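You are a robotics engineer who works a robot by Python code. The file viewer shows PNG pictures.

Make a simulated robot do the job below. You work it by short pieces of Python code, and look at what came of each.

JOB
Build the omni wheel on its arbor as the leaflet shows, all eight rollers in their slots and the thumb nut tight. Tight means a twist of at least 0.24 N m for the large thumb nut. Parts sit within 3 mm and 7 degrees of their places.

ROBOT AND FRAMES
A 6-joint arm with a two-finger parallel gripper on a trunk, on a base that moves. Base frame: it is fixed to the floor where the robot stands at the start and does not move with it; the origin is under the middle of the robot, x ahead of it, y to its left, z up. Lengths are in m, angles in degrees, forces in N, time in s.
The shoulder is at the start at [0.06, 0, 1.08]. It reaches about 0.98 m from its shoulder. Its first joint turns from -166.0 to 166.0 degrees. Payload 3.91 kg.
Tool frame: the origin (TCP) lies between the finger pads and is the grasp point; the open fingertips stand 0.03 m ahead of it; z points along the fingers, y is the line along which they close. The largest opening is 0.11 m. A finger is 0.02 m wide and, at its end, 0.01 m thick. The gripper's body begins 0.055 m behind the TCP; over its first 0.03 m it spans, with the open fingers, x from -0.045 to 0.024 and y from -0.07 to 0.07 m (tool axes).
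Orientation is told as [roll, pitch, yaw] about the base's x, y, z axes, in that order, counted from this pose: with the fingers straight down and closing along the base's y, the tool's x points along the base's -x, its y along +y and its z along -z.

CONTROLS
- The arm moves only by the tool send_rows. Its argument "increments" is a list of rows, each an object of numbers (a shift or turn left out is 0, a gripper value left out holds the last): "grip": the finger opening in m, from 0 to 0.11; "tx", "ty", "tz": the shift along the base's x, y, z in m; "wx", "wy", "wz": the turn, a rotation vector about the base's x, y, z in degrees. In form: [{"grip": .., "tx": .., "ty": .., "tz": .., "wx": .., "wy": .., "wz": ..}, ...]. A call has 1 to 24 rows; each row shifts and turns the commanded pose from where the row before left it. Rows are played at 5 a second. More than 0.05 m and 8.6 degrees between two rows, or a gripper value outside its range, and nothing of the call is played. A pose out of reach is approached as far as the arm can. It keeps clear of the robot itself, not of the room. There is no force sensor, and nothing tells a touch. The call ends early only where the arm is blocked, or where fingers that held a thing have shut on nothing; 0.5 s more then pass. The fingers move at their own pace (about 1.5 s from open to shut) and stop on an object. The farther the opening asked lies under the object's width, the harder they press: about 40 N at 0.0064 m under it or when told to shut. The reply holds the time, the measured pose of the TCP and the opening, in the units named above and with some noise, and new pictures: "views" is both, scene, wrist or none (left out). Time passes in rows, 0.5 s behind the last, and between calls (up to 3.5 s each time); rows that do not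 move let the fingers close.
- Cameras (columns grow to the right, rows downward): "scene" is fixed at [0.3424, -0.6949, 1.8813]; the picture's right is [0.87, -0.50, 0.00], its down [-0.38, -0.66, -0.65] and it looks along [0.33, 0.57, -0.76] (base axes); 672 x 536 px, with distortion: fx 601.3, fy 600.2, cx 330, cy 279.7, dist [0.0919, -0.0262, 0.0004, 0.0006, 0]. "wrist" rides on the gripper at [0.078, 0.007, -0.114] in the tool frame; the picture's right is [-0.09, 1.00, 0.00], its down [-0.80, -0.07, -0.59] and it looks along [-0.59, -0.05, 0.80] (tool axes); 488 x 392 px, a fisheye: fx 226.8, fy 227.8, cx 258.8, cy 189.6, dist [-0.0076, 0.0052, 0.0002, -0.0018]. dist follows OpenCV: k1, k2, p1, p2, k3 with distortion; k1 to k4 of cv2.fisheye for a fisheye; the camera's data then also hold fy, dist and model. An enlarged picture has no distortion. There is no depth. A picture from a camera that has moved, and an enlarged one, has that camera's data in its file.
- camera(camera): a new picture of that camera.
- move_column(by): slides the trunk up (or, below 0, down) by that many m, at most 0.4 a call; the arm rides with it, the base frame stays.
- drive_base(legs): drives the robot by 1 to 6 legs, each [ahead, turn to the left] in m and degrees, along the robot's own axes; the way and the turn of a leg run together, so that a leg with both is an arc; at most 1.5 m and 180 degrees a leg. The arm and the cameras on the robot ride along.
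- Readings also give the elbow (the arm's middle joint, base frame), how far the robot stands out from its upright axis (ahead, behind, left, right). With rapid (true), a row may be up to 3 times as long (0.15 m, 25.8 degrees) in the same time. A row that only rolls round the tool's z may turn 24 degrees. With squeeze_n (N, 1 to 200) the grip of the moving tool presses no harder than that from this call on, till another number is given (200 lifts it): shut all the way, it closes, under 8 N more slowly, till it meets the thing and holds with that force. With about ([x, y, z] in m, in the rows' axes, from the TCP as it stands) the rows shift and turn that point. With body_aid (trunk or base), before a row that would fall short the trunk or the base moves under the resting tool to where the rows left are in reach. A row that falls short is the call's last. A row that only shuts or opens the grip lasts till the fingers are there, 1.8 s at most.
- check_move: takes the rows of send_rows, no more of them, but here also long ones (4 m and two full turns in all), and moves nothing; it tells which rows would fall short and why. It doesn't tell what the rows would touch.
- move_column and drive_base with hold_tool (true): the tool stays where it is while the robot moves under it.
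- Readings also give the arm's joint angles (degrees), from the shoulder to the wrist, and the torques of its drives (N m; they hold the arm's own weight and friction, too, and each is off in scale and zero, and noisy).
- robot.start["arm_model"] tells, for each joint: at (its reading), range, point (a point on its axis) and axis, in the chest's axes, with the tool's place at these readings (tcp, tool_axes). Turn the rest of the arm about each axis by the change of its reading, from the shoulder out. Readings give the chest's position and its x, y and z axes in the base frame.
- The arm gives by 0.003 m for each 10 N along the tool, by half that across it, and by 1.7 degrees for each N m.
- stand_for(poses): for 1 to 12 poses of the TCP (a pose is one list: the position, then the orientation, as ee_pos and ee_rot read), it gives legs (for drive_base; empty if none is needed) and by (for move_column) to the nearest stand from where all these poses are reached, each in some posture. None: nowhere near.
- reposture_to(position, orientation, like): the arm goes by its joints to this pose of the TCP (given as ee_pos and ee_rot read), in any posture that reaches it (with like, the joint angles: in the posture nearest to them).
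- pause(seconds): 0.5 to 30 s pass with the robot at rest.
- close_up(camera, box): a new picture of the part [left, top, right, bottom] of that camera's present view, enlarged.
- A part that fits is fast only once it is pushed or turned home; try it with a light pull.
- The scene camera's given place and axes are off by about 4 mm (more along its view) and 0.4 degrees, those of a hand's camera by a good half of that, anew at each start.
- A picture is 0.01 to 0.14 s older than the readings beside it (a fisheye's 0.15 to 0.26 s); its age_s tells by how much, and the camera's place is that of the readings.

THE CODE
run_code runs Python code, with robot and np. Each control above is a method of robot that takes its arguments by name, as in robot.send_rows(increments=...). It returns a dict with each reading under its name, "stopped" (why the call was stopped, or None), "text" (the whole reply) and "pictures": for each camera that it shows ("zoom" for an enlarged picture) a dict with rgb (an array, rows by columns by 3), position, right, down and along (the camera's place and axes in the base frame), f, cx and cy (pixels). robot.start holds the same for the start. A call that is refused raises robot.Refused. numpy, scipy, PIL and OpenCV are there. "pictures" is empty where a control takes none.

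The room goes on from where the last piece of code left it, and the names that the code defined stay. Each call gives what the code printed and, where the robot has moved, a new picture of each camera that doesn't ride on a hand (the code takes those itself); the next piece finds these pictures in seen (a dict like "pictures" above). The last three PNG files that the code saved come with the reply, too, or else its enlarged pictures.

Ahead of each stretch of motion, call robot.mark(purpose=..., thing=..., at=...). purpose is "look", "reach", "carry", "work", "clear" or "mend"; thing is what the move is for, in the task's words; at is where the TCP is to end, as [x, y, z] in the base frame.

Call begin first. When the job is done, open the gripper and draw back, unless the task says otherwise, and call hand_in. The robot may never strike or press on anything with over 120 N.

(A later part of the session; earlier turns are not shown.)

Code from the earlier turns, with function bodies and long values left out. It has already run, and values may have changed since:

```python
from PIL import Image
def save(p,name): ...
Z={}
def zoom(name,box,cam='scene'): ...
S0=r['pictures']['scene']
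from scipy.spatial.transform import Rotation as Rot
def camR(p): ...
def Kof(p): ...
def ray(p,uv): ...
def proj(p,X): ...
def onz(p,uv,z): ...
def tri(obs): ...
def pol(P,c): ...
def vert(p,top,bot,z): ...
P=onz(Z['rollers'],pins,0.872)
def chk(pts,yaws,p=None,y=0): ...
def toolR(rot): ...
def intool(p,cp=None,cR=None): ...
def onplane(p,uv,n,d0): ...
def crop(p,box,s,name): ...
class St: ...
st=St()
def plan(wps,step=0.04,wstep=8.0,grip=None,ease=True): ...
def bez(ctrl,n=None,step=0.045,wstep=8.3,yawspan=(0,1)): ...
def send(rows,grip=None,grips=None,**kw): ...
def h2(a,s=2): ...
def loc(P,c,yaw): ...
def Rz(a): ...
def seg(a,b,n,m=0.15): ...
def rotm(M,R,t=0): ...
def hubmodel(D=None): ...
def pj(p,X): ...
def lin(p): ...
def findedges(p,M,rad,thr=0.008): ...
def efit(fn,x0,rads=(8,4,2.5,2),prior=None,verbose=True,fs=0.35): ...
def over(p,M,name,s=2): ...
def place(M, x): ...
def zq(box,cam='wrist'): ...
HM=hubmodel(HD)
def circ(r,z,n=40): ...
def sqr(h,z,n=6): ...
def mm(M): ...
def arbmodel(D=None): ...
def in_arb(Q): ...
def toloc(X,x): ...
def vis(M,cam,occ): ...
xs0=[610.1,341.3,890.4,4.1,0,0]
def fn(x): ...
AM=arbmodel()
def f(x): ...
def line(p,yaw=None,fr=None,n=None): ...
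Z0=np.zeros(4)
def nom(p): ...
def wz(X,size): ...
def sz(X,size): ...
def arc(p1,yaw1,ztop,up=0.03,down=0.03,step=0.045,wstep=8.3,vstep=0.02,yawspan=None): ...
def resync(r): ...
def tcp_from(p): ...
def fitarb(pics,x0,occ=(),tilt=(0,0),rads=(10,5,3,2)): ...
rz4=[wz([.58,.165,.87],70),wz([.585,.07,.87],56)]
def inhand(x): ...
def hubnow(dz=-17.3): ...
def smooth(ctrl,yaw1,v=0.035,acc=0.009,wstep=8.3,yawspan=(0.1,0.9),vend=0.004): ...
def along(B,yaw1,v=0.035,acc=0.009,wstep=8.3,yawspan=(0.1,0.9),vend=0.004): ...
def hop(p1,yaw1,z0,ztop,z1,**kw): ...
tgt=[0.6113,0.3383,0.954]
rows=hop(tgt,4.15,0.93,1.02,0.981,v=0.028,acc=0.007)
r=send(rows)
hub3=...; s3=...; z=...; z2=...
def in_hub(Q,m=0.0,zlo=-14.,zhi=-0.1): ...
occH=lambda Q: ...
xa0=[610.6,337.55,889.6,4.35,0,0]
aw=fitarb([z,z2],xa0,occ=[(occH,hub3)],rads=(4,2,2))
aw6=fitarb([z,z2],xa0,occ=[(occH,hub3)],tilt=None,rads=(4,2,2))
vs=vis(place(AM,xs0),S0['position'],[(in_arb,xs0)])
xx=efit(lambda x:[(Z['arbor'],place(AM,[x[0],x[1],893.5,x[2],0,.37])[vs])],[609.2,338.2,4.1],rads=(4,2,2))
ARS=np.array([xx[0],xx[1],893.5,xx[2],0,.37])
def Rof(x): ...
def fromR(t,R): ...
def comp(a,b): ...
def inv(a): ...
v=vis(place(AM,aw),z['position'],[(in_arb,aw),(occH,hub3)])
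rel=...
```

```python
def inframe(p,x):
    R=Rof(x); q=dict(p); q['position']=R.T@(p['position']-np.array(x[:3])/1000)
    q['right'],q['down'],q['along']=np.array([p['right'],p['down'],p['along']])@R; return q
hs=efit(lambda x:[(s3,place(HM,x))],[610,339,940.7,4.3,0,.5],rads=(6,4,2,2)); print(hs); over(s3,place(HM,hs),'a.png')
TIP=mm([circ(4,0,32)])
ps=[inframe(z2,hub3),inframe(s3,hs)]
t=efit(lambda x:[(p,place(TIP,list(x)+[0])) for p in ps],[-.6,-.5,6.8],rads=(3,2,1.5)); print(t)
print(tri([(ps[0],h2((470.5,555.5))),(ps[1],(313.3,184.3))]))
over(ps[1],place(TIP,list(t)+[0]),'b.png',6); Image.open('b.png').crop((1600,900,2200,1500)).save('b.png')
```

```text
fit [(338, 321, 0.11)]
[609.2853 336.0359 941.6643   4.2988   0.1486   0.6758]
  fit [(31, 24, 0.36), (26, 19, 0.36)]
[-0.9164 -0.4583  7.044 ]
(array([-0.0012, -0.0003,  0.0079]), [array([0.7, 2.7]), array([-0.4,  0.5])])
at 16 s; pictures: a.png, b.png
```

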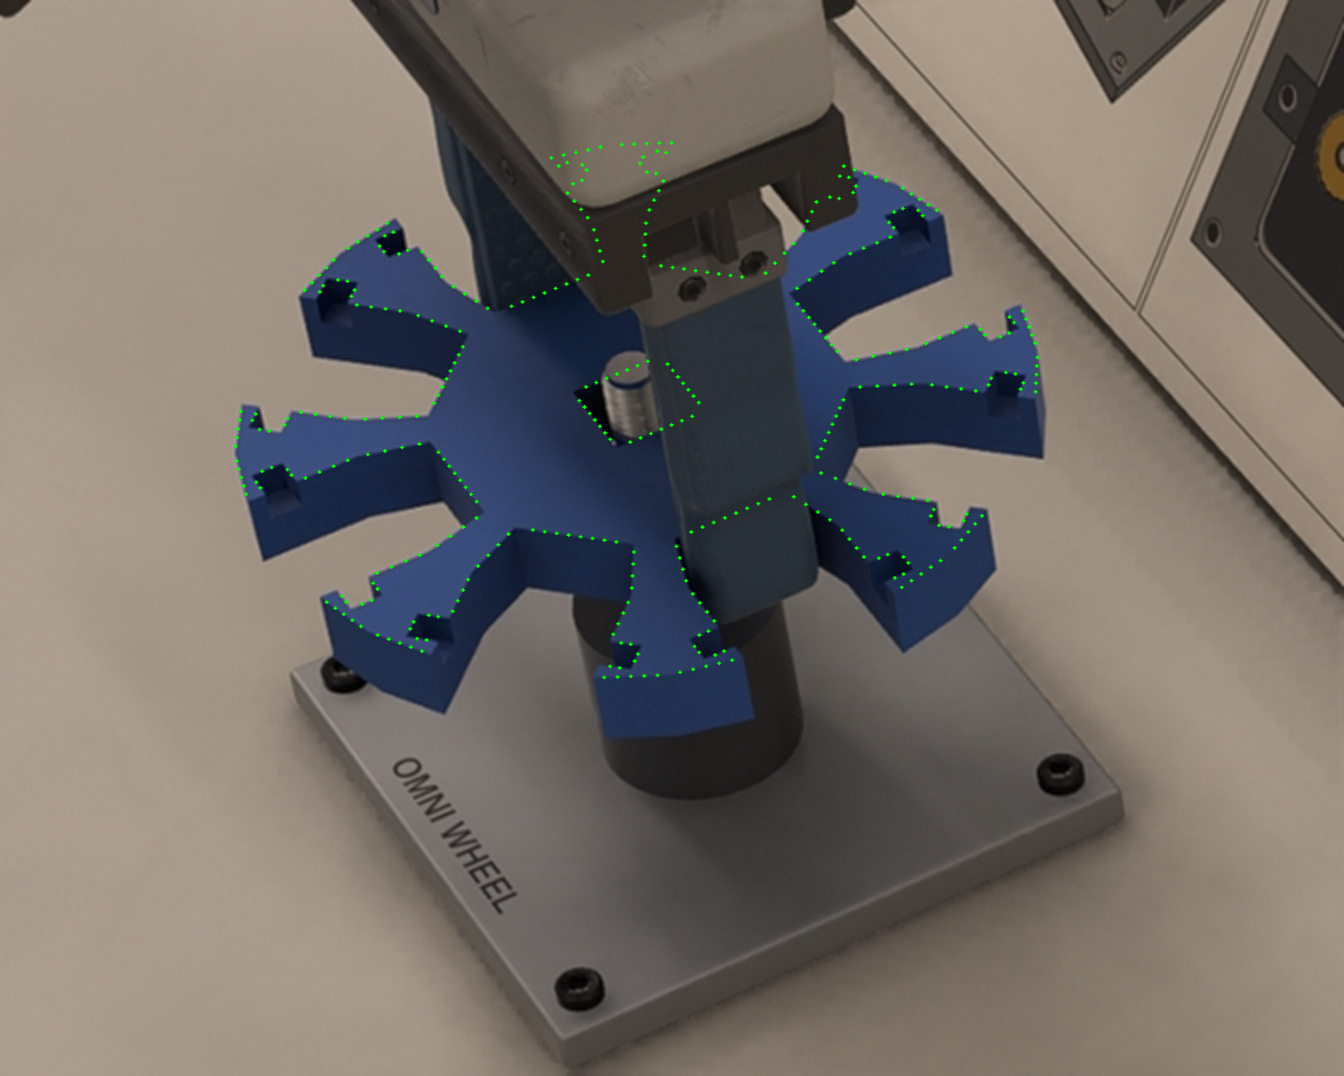

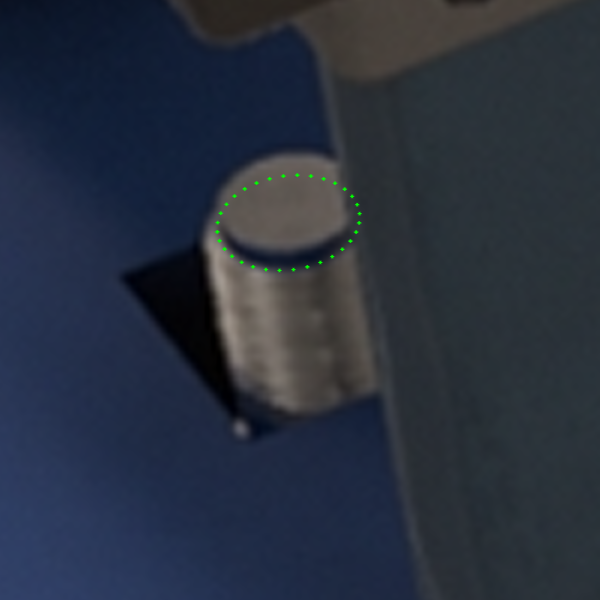

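```python
def sh(p,d): q=dict(p); q['cx']=p['cx']+d[0]; q['cy']=p['cy']+d[1]; return q
tl=[wz(st.p+Rz(st.yaw)@np.array(o)/1000,70) for o in [(-55,-25,-17),(-55,25,-17),(-25,-55,-17),(-25,55,-17),(30,0,-17)]]+[z2]
x=efit(lambda x:[(sh(p,x[6:]),place(HM,x[:6])) for p in [z]+tl],list(hub3)+[0,0],rads=(4,2,2)); print(x)
hub3=x[:6]
_zq=zq
def zq(box,cam='wrist'): return sh(_zq(box,cam),(-.5,-.5))
z2c=sh(z2,x[6:])
ps=[inframe(z2c,hub3),inframe(s3,hs)]
t,_=tri([(ps[0],h2((470.5,555.5))),(ps[1],(314.5,183.1))]); print(t,_)
t=efit(lambda x:[(p,place(TIP,list(x)+[0])) for p in ps],t*1000,rads=(2,1.5)); print(t)
```

```text
fit [(293, 264, 0.12), (40, 40, 0.14), (37, 36, 0.13), (40, 38, 0.17), (42, 40, 0.19), (53, 51, 0.21), (28, 20, 0.34)]
[611.3091 338.1724 936.8914   4.3786  -0.0047   0.1491  -0.3955  -0.5999]
[-0.001  -0.0003  0.008 ] [array([1.9, 7.1]), array([-1. ,  1.4])]
  fit [(12, 6, 0.52), (32, 17, 0.57)]
[-1.0572 -0.2916  8.3206]
at 16 s; pictures: 085_zoom.png, 086_zoom.png, 087_zoom.png
```

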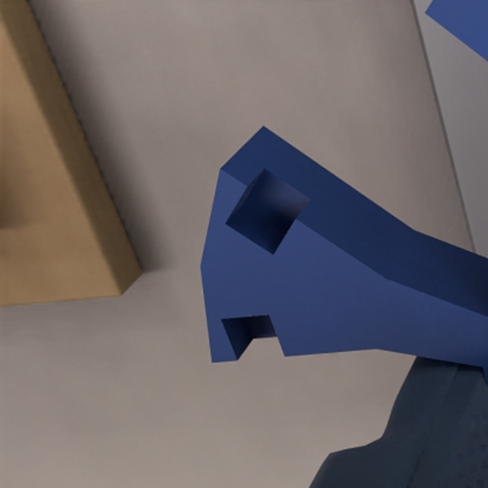

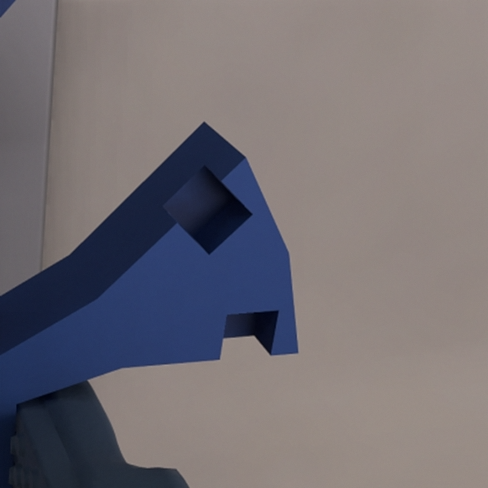

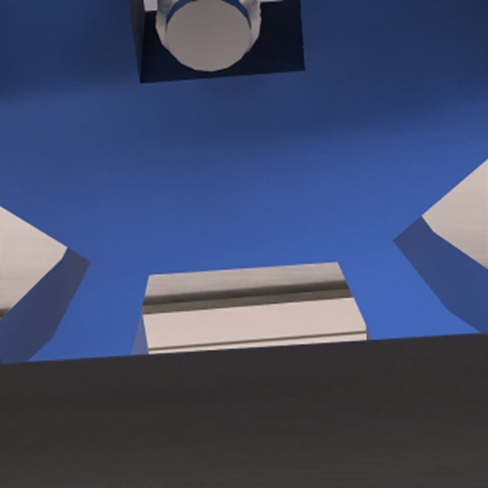

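```python
z2n=wz([.6111,.3381,.9375],60); s3n=sz([.610,.341,.905],100); s3m=sz([.610,.341,.943],30)
print(z2n['age_s'],s3n['age_s'],z2['age_s'],s3['age_s'])
for p in (z2c,z2n): print(efit(lambda x:[(inframe(p,hub3),place(TIP,[x[0],x[1],7.5,0]))],[-1.2,-.5],rads=(4,2,1.5)))
hs=efit(lambda x:[(s3n,place(HM,x))],hs,rads=(3,2,2)); print(hs)
over(inframe(s3m,hs),np.vstack([HM,place(TIP,[-1.2,-.5,7.5,0])]),'a.png')
```

```text
0.25 0.044 0.25 0.044
  fit [(31, 18, 0.47)]
[-1.3826 -0.5213]
  fit [(31, 19, 0.47)]
[-1.3912 -0.5115]
  fit [(335, 315, 0.11)]
[609.3735 335.8523 941.5367   4.2855   0.1326   0.6697]
at 16 s; pictures: a.png
```

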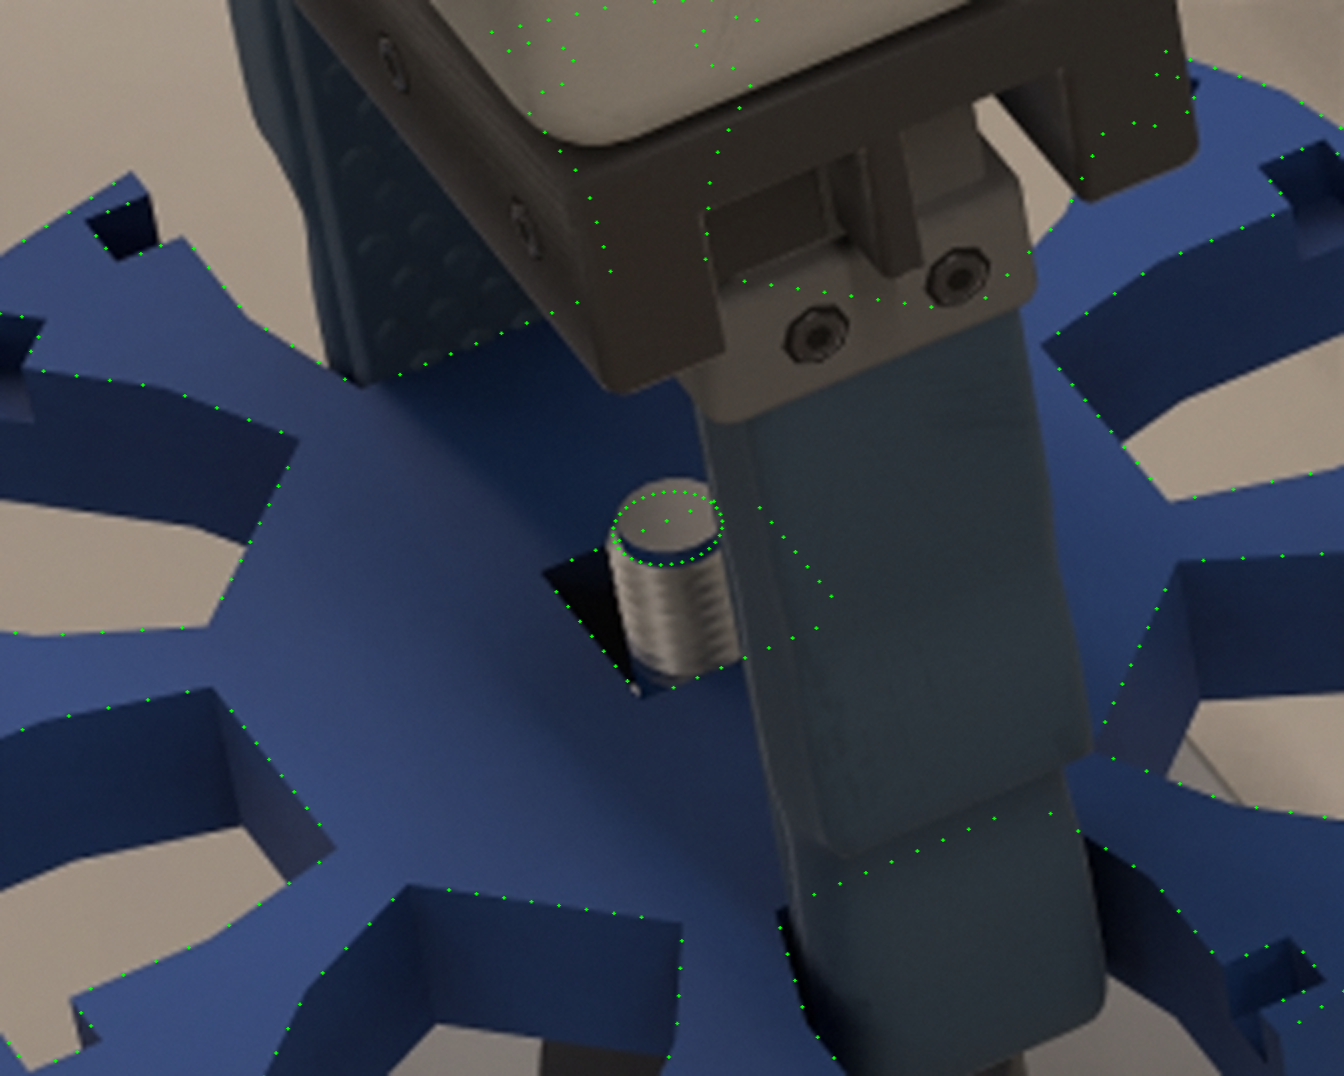

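```python
r=robot.pause(seconds=0.5); print(r['t'],(np.array(r['ee_pos'])-st.p)*1000,r['ee_rot'])
z2n=wz([.6111,.3381,.9375],60); s3n=sz([.610,.341,.905],100); s3m=sz([.610,.341,.943],30)
x,z=hubnow(); hub3=x
print(z2n['age_s'],s3n['age_s'])
print(efit(lambda x:[(inframe(z2n,hub3),place(TIP,[x[0],x[1],7.5,0]))],[-.8,-.5],rads=(8,4,2,1.5)))
hs=efit(lambda x:[(s3n,place(HM,x))],hs,rads=(3,2,2)); print(hs)
ps=[inframe(z2n,hub3),inframe(s3m,hs)]
t=efit(lambda x:[(p,place(TIP,list(x)+[0])) for p in ps[1:]]+[(ps[0],place(TIP,list(x)+[0]))],[-1,-.45,8.8],rads=(4,3,2,1.5)); print(t)
over(ps[0],np.vstack([HM,place(TIP,list(t)+[0])]),'a.png')
print(fitarb([z,z2n],[610.4,337.6,891.5,4.35,0,0],occ=[(occH,hub3)],rads=(4,2,2)))
```

```text
16.2 [-0.4  0.8 -1.4] [0.4, 0.2, 4.3]
  fit [(290, 262, 0.1)]
[ -0.02  -0.1  -17.15   0.25   0.05   0.19] read-cmd [ 2.1 -1.  -0.8]
0.258 0.019
  fit [(31, 24, 0.38)]
[-0.4112 -0.0119]
  fit [(334, 310, 0.11)]
[609.3798 335.9886 941.9685   4.2866   0.1606   0.6408]
  fit [(28, 21, 0.26), (31, 23, 0.33)]
[-0.4539 -0.0183  7.5545]
  fit [(64, 50, 0.28), (24, 18, 0.23)]
[611.0449 338.1254 890.1374   4.4939   0.       0.    ]
at 16 s; pictures: scene, a.png
```

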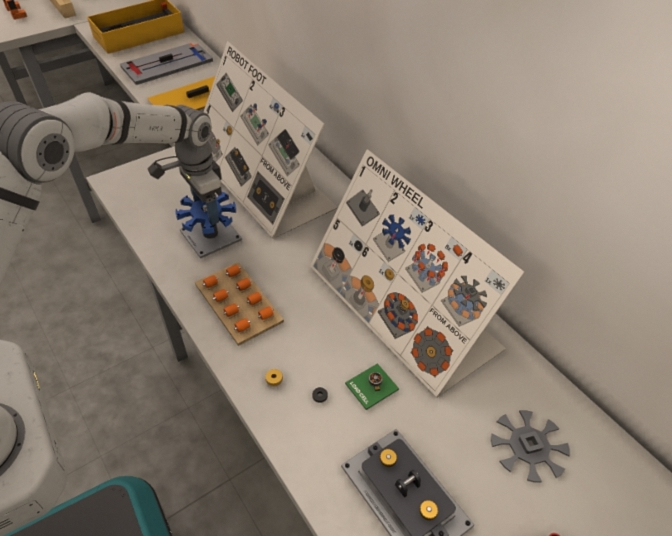

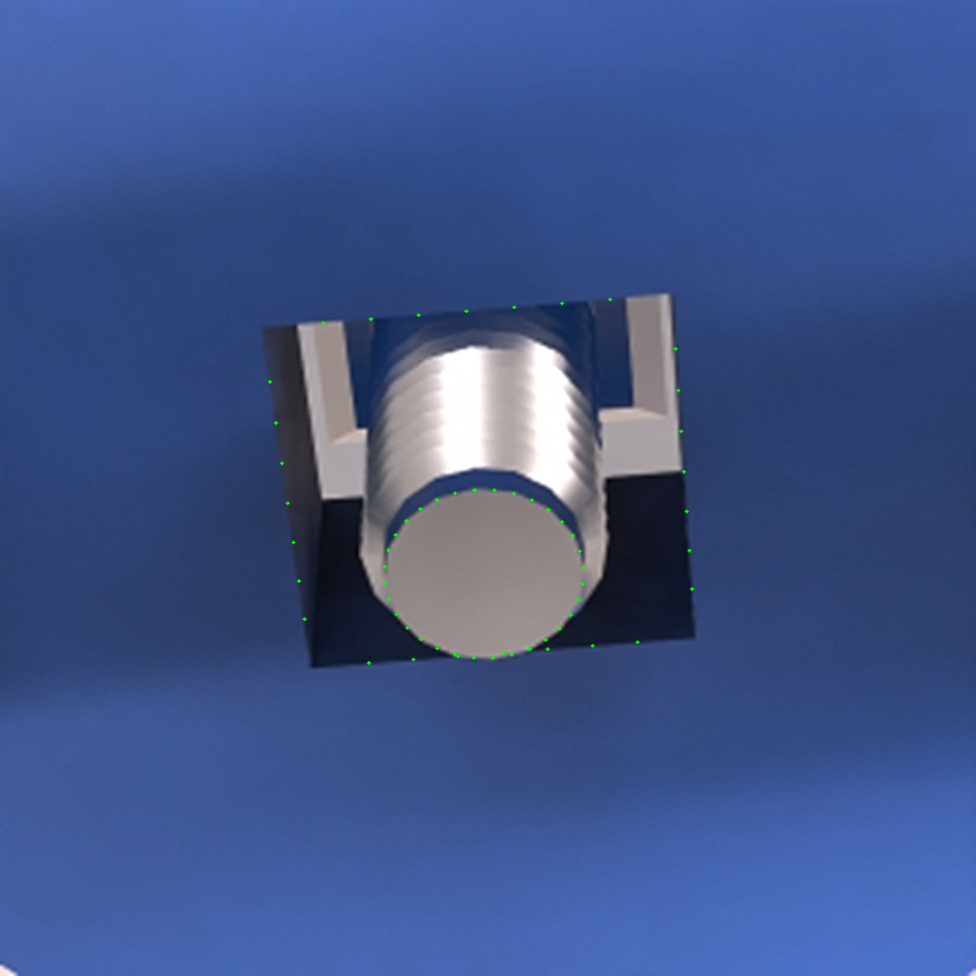

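```python
tgt=[0.61085,0.33825,0.9212]
robot.mark(purpose='carry',thing='blue hub',at=tgt)
rows=[np.array([-.00045,-.00005,-.0015,0])]+[np.array([0,0,-d/1000,0]) for d in(2,2.5,4,6,6,5,3.3,1.7,.8)]+[Z0,Z0]
r=send(rows); print(r['joint torques'])
x,z=hubnow(); s5=sz([.610,.341,.905],100); hs5=efit(lambda x:[(s5,place(HM,x))],hs+[-.65,0,-32.5,0,0,0],rads=(4,2,2)); print(hs5-hs); save(s5,'a.png'); over(z,place(HM,x),'b.png')
```

```text
t 18.6 cmd [0.6109 0.3382 0.9212] 4.15 | err mm [ 1.   1.5 -1. ] rot [0.4, 0.2, 4.2] gap 0.0674 stop None
[-0.87, -27.02, -0.55, -8.45, 0.0, -0.26, 0.03]
  fit [(283, 238, 0.12)]
[ -0.02  -0.1  -17.13   0.25   0.05   0.19] read-cmd [ 1.6 -1.4 -0.8]
  fit [(333, 312, 0.12)]
[ -0.298    0.3368 -32.4362  -0.0236  -0.0204  -0.0135]
at 19 s; pictures: scene, a.png, b.png
```

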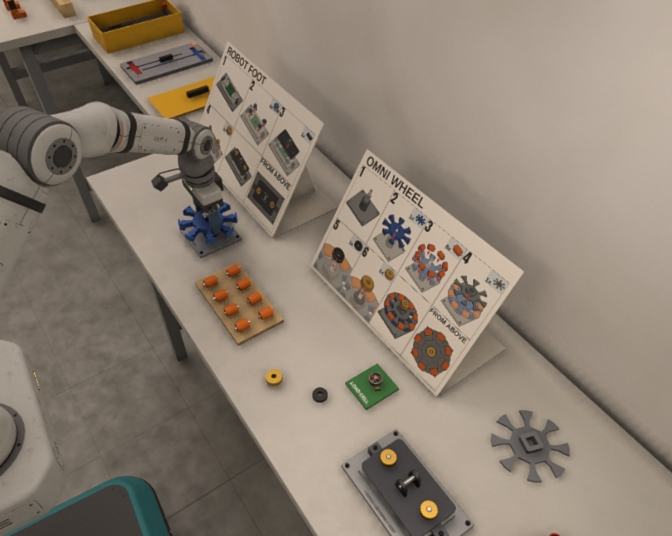

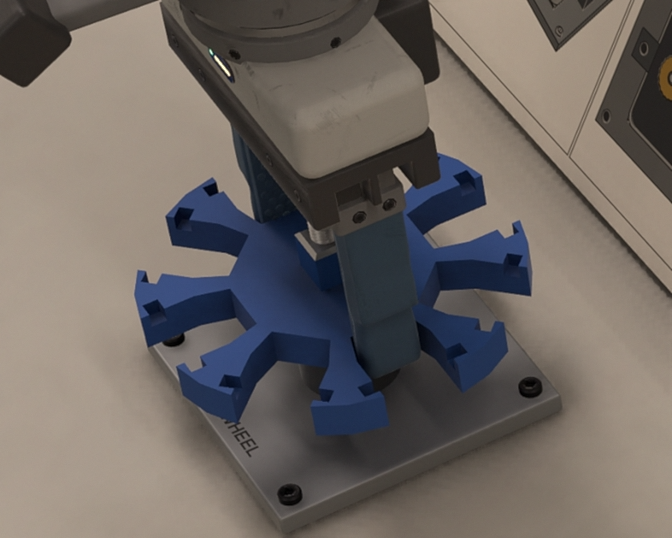

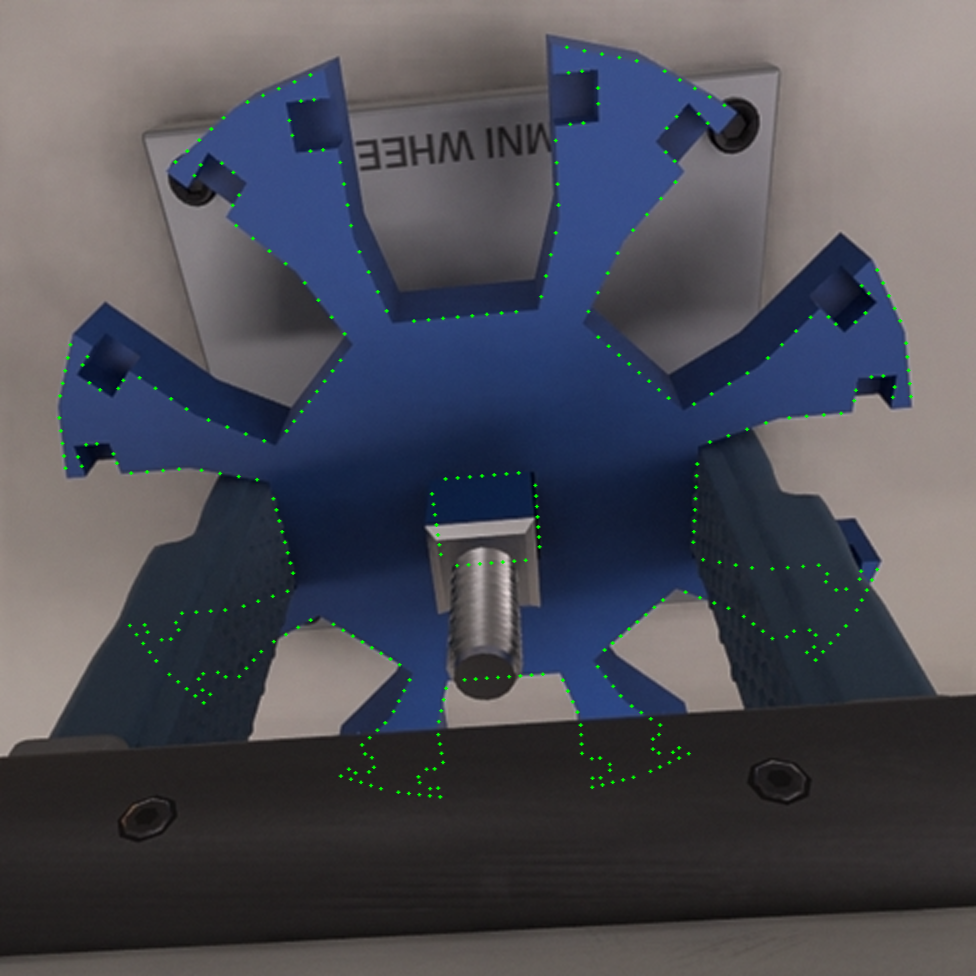

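```python
RD=dict(L=13.,re=9.5,rm=11.,rp=2.,Lp=18.)
def rollmodel(x,cam,D=None,pins=True):
    D=D or RD; c=toloc(np.array(cam),x); out=[]; rho=np.hypot(c[1],c[2]); ph=np.arctan2(c[2],c[1])
    def sil(s,r,dr,sg):
        a=ph+sg*np.arccos((r+dr*(c[0]-s))/rho); return np.c_[s,r*np.cos(a),r*np.sin(a)]
    k=(D['rm']-D['re'])/D['L']**2
    for sg in(1,-1):
        s=np.linspace(-.85,.85,14)*D['L']; A=sil(s,D['rm']-k*s*s,-2*k*s,sg); s=s+.1; B=sil(s,D['rm']-k*s*s,-2*k*s,sg); out.append(np.c_[A,(B-A)/.1])
    for e in(1,-1):
        a=ph+np.linspace(-1.2,1.2,14); out.append(np.c_[np.full(14,e*D['L']),D['re']*np.cos(a),D['re']*np.sin(a),0*a,-np.sin(a),np.cos(a)])
    if pins:
      for e in(1,-1):
        for sg in(1,-1):
            s=e*np.array([D['Lp']-2.,D['Lp']-1.]); out.append(np.c_[sil(s,D['rp']+0*s,0*s,sg),np.tile([1,0,0],(2,1))])
        a=ph+np.linspace(-.6,.6,3)+(np.pi if e*c[0]>D['Lp'] else 0); out.append(np.c_[np.full(3,e*D['Lp']),D['rp']*np.cos(a),D['rp']*np.sin(a),0*a,-np.sin(a),np.cos(a)])
    return place(mm(out),x)
rz4c=[sh(p,(-.5,-.5)) for p in rz4]
sr=zq([185,255,297,345],'scene')
C0=(P[::2]+P[1::2])/2*1000
rk=list(RD)
def grid(x,i): return list(np.array(x[:3])+Rz(x[3])@np.array([(i//4-.5)*x[4],-(i%4-1.5)*x[5],0]))+[x[3],0,0]
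def fn(x):
    D=dict(zip(rk,x[6:11])); A=np.vstack([rollmodel(grid(x[:6],i),rz4c[0]['position'],D) for i in range(8)])
    B=np.vstack([rollmodel(grid([x[11],x[12],875.5,x[13],x[4],x[5]],i),sr['position'],D) for i in range(8)])
    B=rotm(B-[.581,.117,.8755,0,0,0],Rot.from_euler('y',.37,degrees=True).as_matrix(),np.array([.581,.117,.8755]))
    return [(p,A) for p in rz4c]+[(sr,B)]
c=C0.mean(0); print(c)
x=efit(fn,[c[0]+1.5,c[1]-2.5,870.5,4.3,56.3,48.3]+list(RD.values())+[c[0]-.8,c[1]-2.8,4.1],rads=(10,6,3,2,2)); print(x)
for i,(p,M) in enumerate(fn(x)): over(p,M,'abc'[i]+'.png')
```

```text
[581.3849 117.3322 872.    ]
  fit [(457, 371, 0.25), (366, 291, 0.27), (556, 497, 0.19)]
[583.4034 115.257  868.8373   4.3546  56.0832  47.9888  13.0451   9.6994  11.2266  -0.0024  17.0293 579.8117 113.8285   4.1756]
at 19 s; pictures: a.png, b.png, c.png
```

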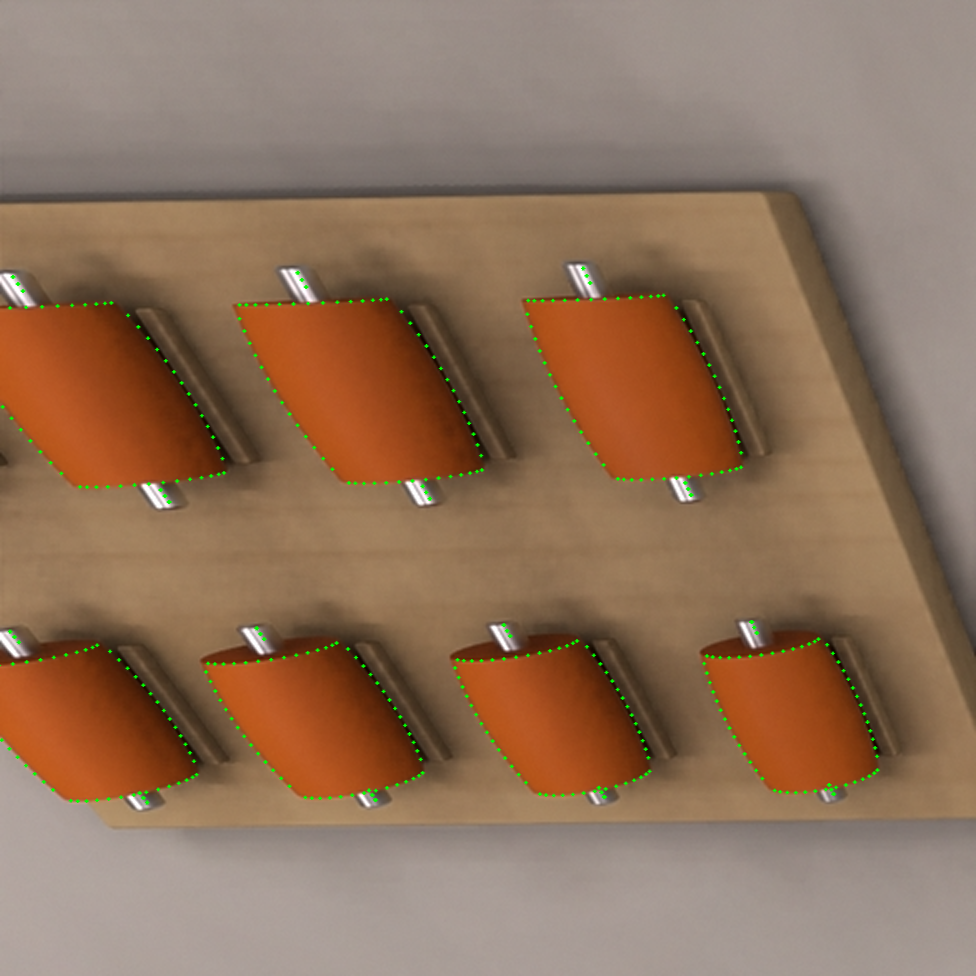

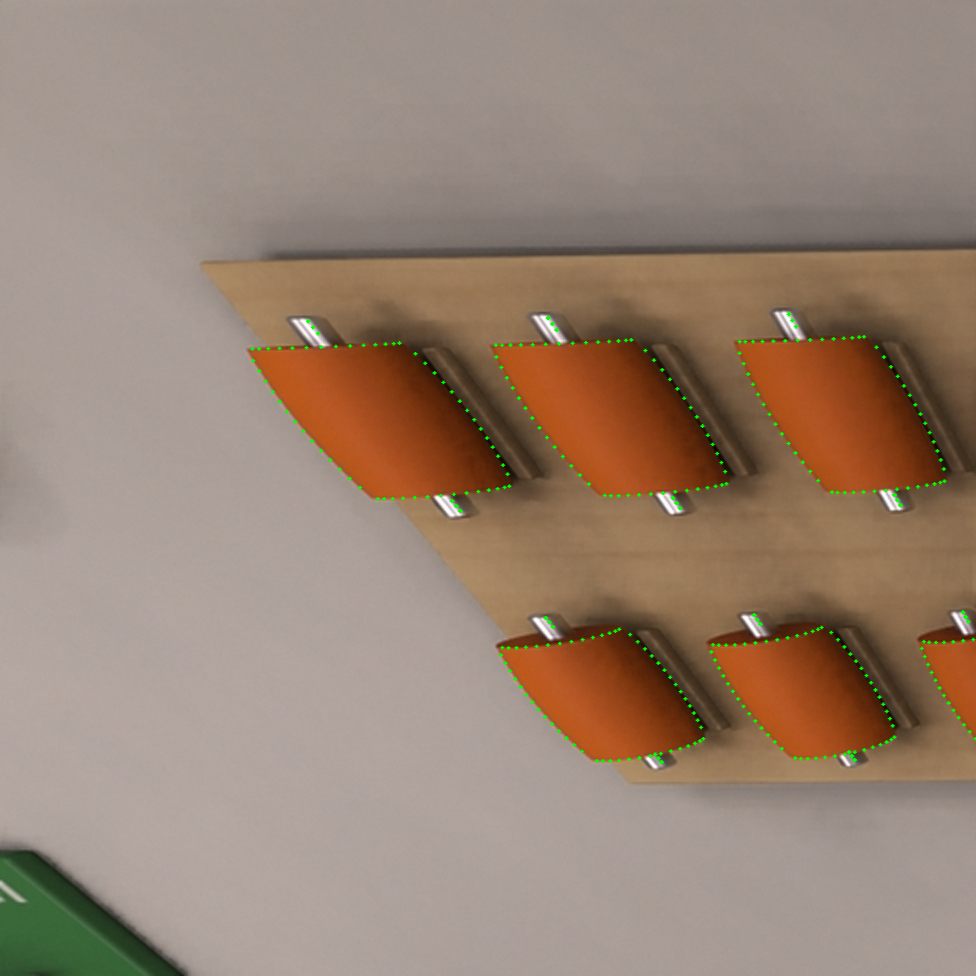

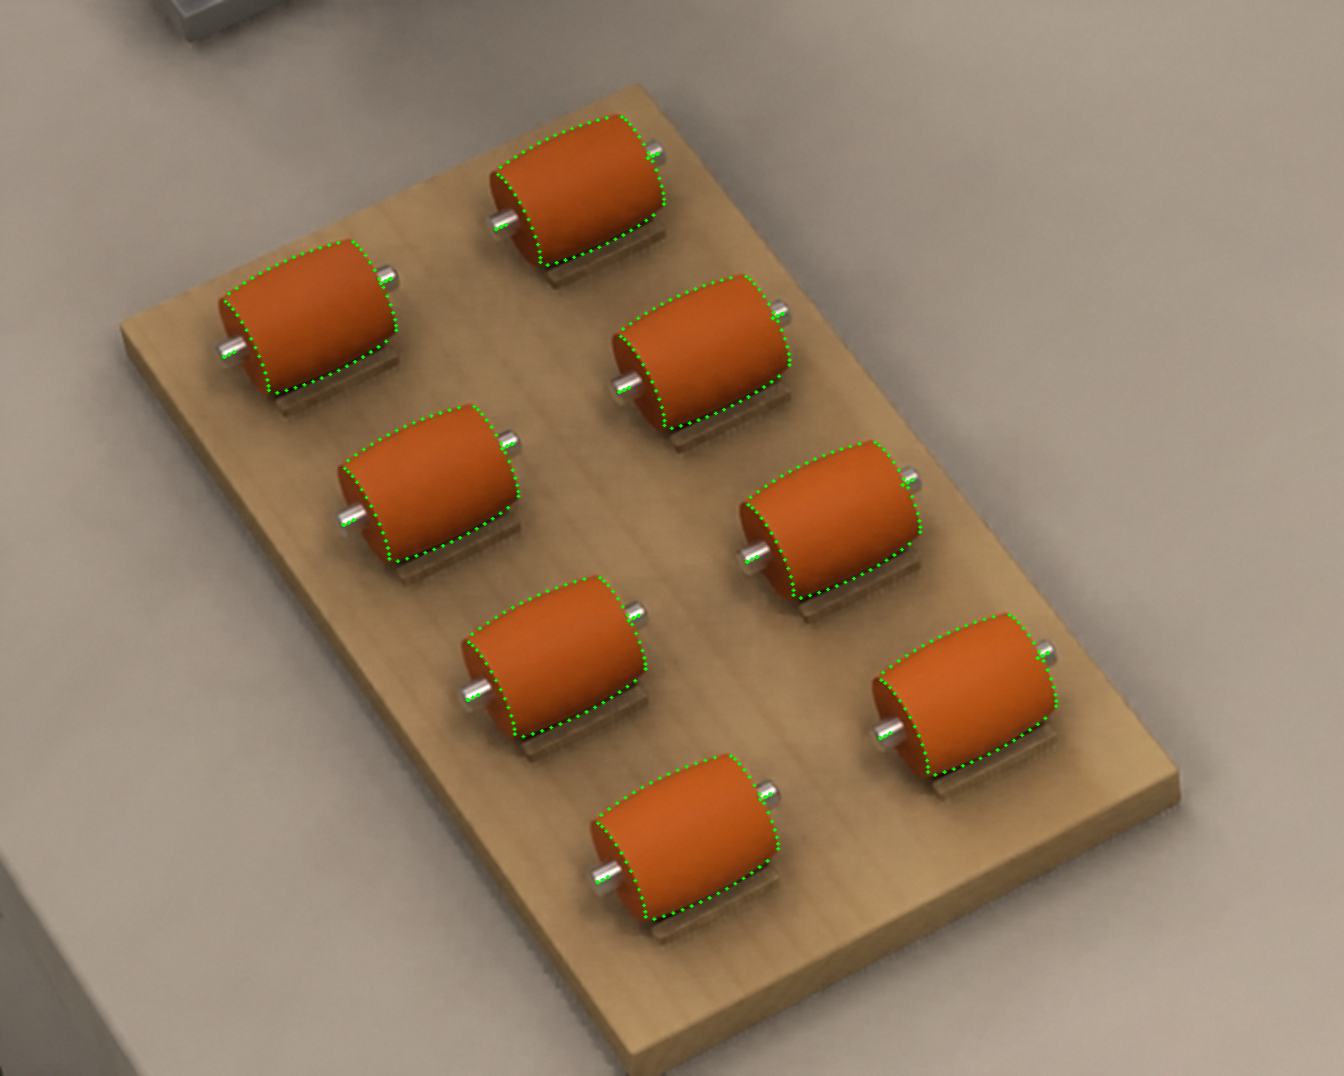

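```python
RD=dict(L=13.,re=9.6,rm=11.1,rp=2.,Lp=18.)
G=[583.2,115.4,869.3,4.35,56.,48.]
for nm,b,t,ang in [('foot',(548,474),(647,246),5.8),('omniL',(620,535),(735,298),6.8),('omniR',(873,793),(1047,543),6.8)]:
    B=onz(S0,h2([b]),0.852)[0]; n=Rz(ang)@[0,1,0]; print(nm,B,onplane(S0,h2([t]),n,n@B))
robot.mark(purpose='clear',thing='blue hub',at=[0.611,0.338,0.975])
r=send([Z0],grip=0.080)
def gpose(i): 
    g=grid(G,i); return np.array([g[0],g[1],g[2]+24.5])/1000
tgt=gpose(0)
robot.mark(purpose='reach',thing='roller 1',at=list(tgt))
rows=hop(tgt,4.2,0.968,1.03,0.93,v=0.045,acc=0.010)+[Z0,Z0]; T=np.cumsum(rows,0)+np.r_[st.p,st.yaw]; print(T)
k=int(np.argmax(T[:,1]<0.30))
r=send(rows,grips={k:0.032})
z=wz(st.p-[0,0,.0245],110)
def fitroll(pics,x0,free=(0,1,2,3),pins=False,sel=None,rads=(10,5,3,2)):
    x0=np.array(x0,float); free=list(free)
    def full(x): y=x0.copy(); y[free]=x; return y
    def fn(x): return [(p,rollmodel(full(x),p['position'],pins=pins)[slice(None) if sel is None else sel]) for p in pics]
    return full(efit(fn,x0[free],rads=rads))
x=fitroll([z],grid(G,0)); print(x,inhand(x)); over(z,rollmodel(x,z['position']),'a.png')
zb=wz(np.array(grid(G,1)[:3])/1000,110); x1=fitroll([zb],grid(G,1)); print(x1-grid(G,1)); over(zb,rollmodel(x1,z['position']),'b.png')
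save(sz(st.p-[0,0,.02],70),'c.png')
```

```text
foot [0.738  0.2611 0.852 ] [[0.8862 0.2761 1.1132]]
omniL [0.7654 0.131  0.852 ] [[0.9185 0.1492 1.1152]]
omniR [ 0.8155 -0.2848  0.852 ] [[ 0.9682 -0.2666  1.1114]]
t 19.4 cmd [0.6109 0.3382 0.9212] 4.15 | err mm [ 1.1  1.8 -1.3] rot [0.4, 0.2, 4.2] gap 0.0804 stop None
[[0.6109 0.3382 0.9273 4.15  ]
 [0.6109 0.3382 0.9419 4.15  ]
 [0.6109 0.3382 0.965  4.15  ]
 [0.6065 0.3274 0.9932 4.1562]
 [0.5933 0.2942 1.0089 4.1648]
 [0.578  0.2558 1.0089 4.1739]
 [0.5636 0.2197 0.9951 4.1829]
 [0.5533 0.1939 0.9675 4.1915]
 [0.5499 0.1854 0.9376 4.1984]
 [0.5498 0.1851 0.9145 4.2   ]
 [0.5498 0.1851 0.8999 4.2   ]
 [0.5498 0.1851 0.8938 4.2   ]
 [0.5498 0.1851 0.8938 4.2   ]
 [0.5498 0.1851 0.8938 4.2   ]]
t 22.3 cmd [0.5498 0.1851 0.8938] 4.2 | err mm [-1.3  0.  -2.3] rot [0.3, 0.1, 4.3] gap 0.0318 stop None
  fit [(55, 40, 0.29)]
[549.553  185.4593 870.6014   4.2905   0.       0.    ] [ -0.24   0.41 -23.2    0.09   0.     0.  ]
  fit [(46, 34, 0.33)]
[-0.3622  0.5079  1.378  -0.1581  0.      0.    ]
at 22 s; pictures: scene, a.png, b.png, c.png
```

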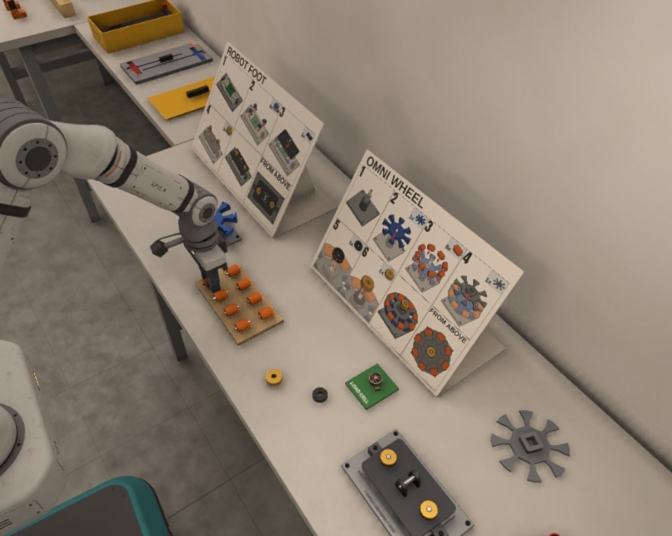

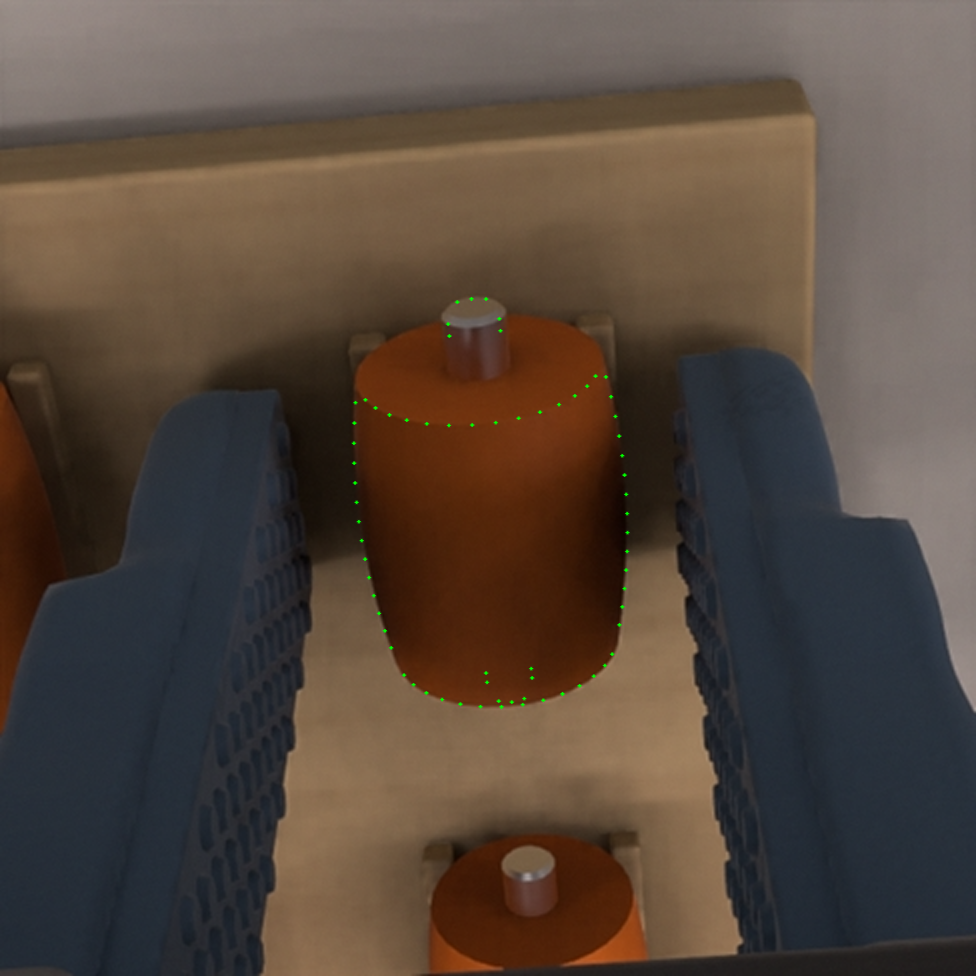

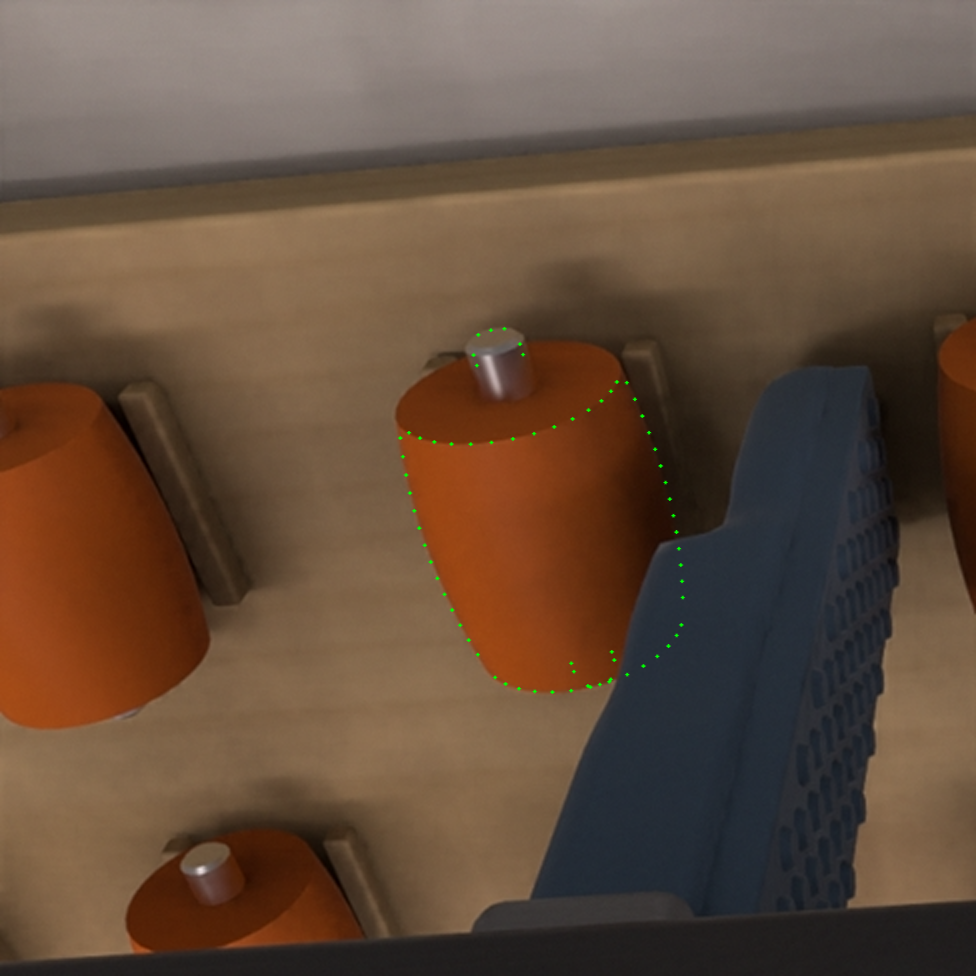

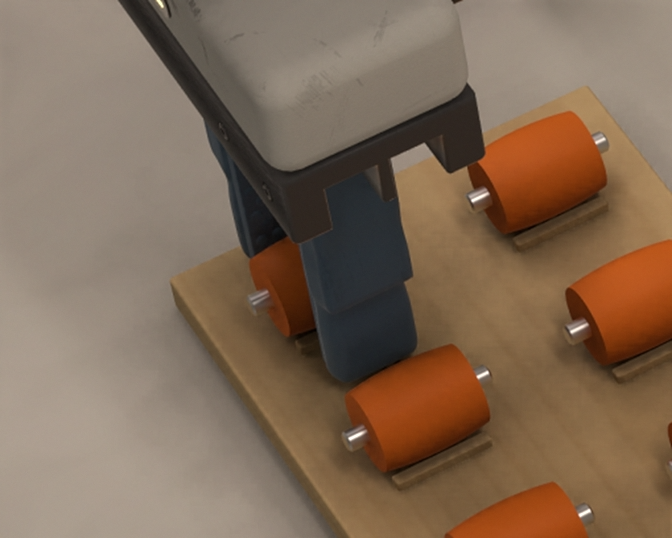

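```python
RD=dict(L=13.,re=9.6,rm=11.1,rp=2.5,Lp=18.)
def rollmodel(x,cam,D=None,pins=True):
    """camera is on the roller's -x side. 0-27 flanks, 28-41 far rim, 42-73 near rim, 74-79 near pin"""
    D=D or RD; c=toloc(np.array(cam),x); out=[]; rho=np.hypot(c[1],c[2]); ph=np.arctan2(c[2],c[1])
    def sil(s,r,dr,sg):
        a=ph+sg*np.arccos((r+dr*(c[0]-s))/rho); return np.c_[s,r*np.cos(a),r*np.sin(a)]
    k=(D['rm']-D['re'])/D['L']**2
    for sg in(1,-1):
        s=np.linspace(-.85,.85,14)*D['L']; A=sil(s,D['rm']-k*s*s,-2*k*s,sg); s=s+.1; B=sil(s,D['rm']-k*s*s,-2*k*s,sg); out.append(np.c_[A,(B-A)/.1])
    for e,a in((1,ph+np.linspace(-1.15,1.15,14)),(-1,ph+np.linspace(-2.7,2.7,32))):
        out.append(np.c_[np.full(len(a),e*D['L']),D['re']*np.cos(a),D['re']*np.sin(a),0*a,-np.sin(a),np.cos(a)])
    if pins:
        for sg in(1,-1):
            s=-np.array([14.,15.,16.]); out.append(np.c_[sil(s,D['rp']+0*s,0*s,sg),np.tile([1,0,0],(3,1))])
    return place(mm(out),x)
zz={i:wz(np.array(grid(G,i)[:3])/1000-[0.004,0,0],80 if i<2 else 66) for i in (0,1,2,3,4,5,6)}
sels={0:np.arange(80),1:np.r_[28:80],2:np.arange(80),3:np.arange(80),4:np.r_[42:80],5:np.r_[42:80],6:np.r_[42:80]}
def gp(x,i): return comp(x[:6],[(i//4-.5)*56,-(i%4-1.5)*48,0,0,0,0])
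def fn(x):
    D=dict(zip(rk,list(x[6:10])+[18])); return [(p,rollmodel(gp(x,i),p['position'],D)[sels[i]]) for i,p in zz.items()]
x=efit(fn,[582.9,115.8,870.6,4.35,0,0,13,9.6,11.1,2.5],rads=(8,4,2,2)); print(x)
F=fn(x); over(*F[0],'a.png'); over(*F[2],'b.png'); over(*F[4],'c.png'); print(inhand(gp(x,0)))
```

```text
fit [(75, 72, 0.18), (46, 32, 0.39), (79, 77, 0.13), (78, 77, 0.13), (38, 36, 0.13), (4, 1, 0.88), (37, 31, 0.32)]
[582.7767 115.7851 870.5164   4.2908   0.038   -0.0812  12.9928   9.7926  10.9779   2.5248]
[ -0.32   0.44 -23.28   0.09   0.04  -0.08]
at 22 s; pictures: a.png, b.png, c.png
```

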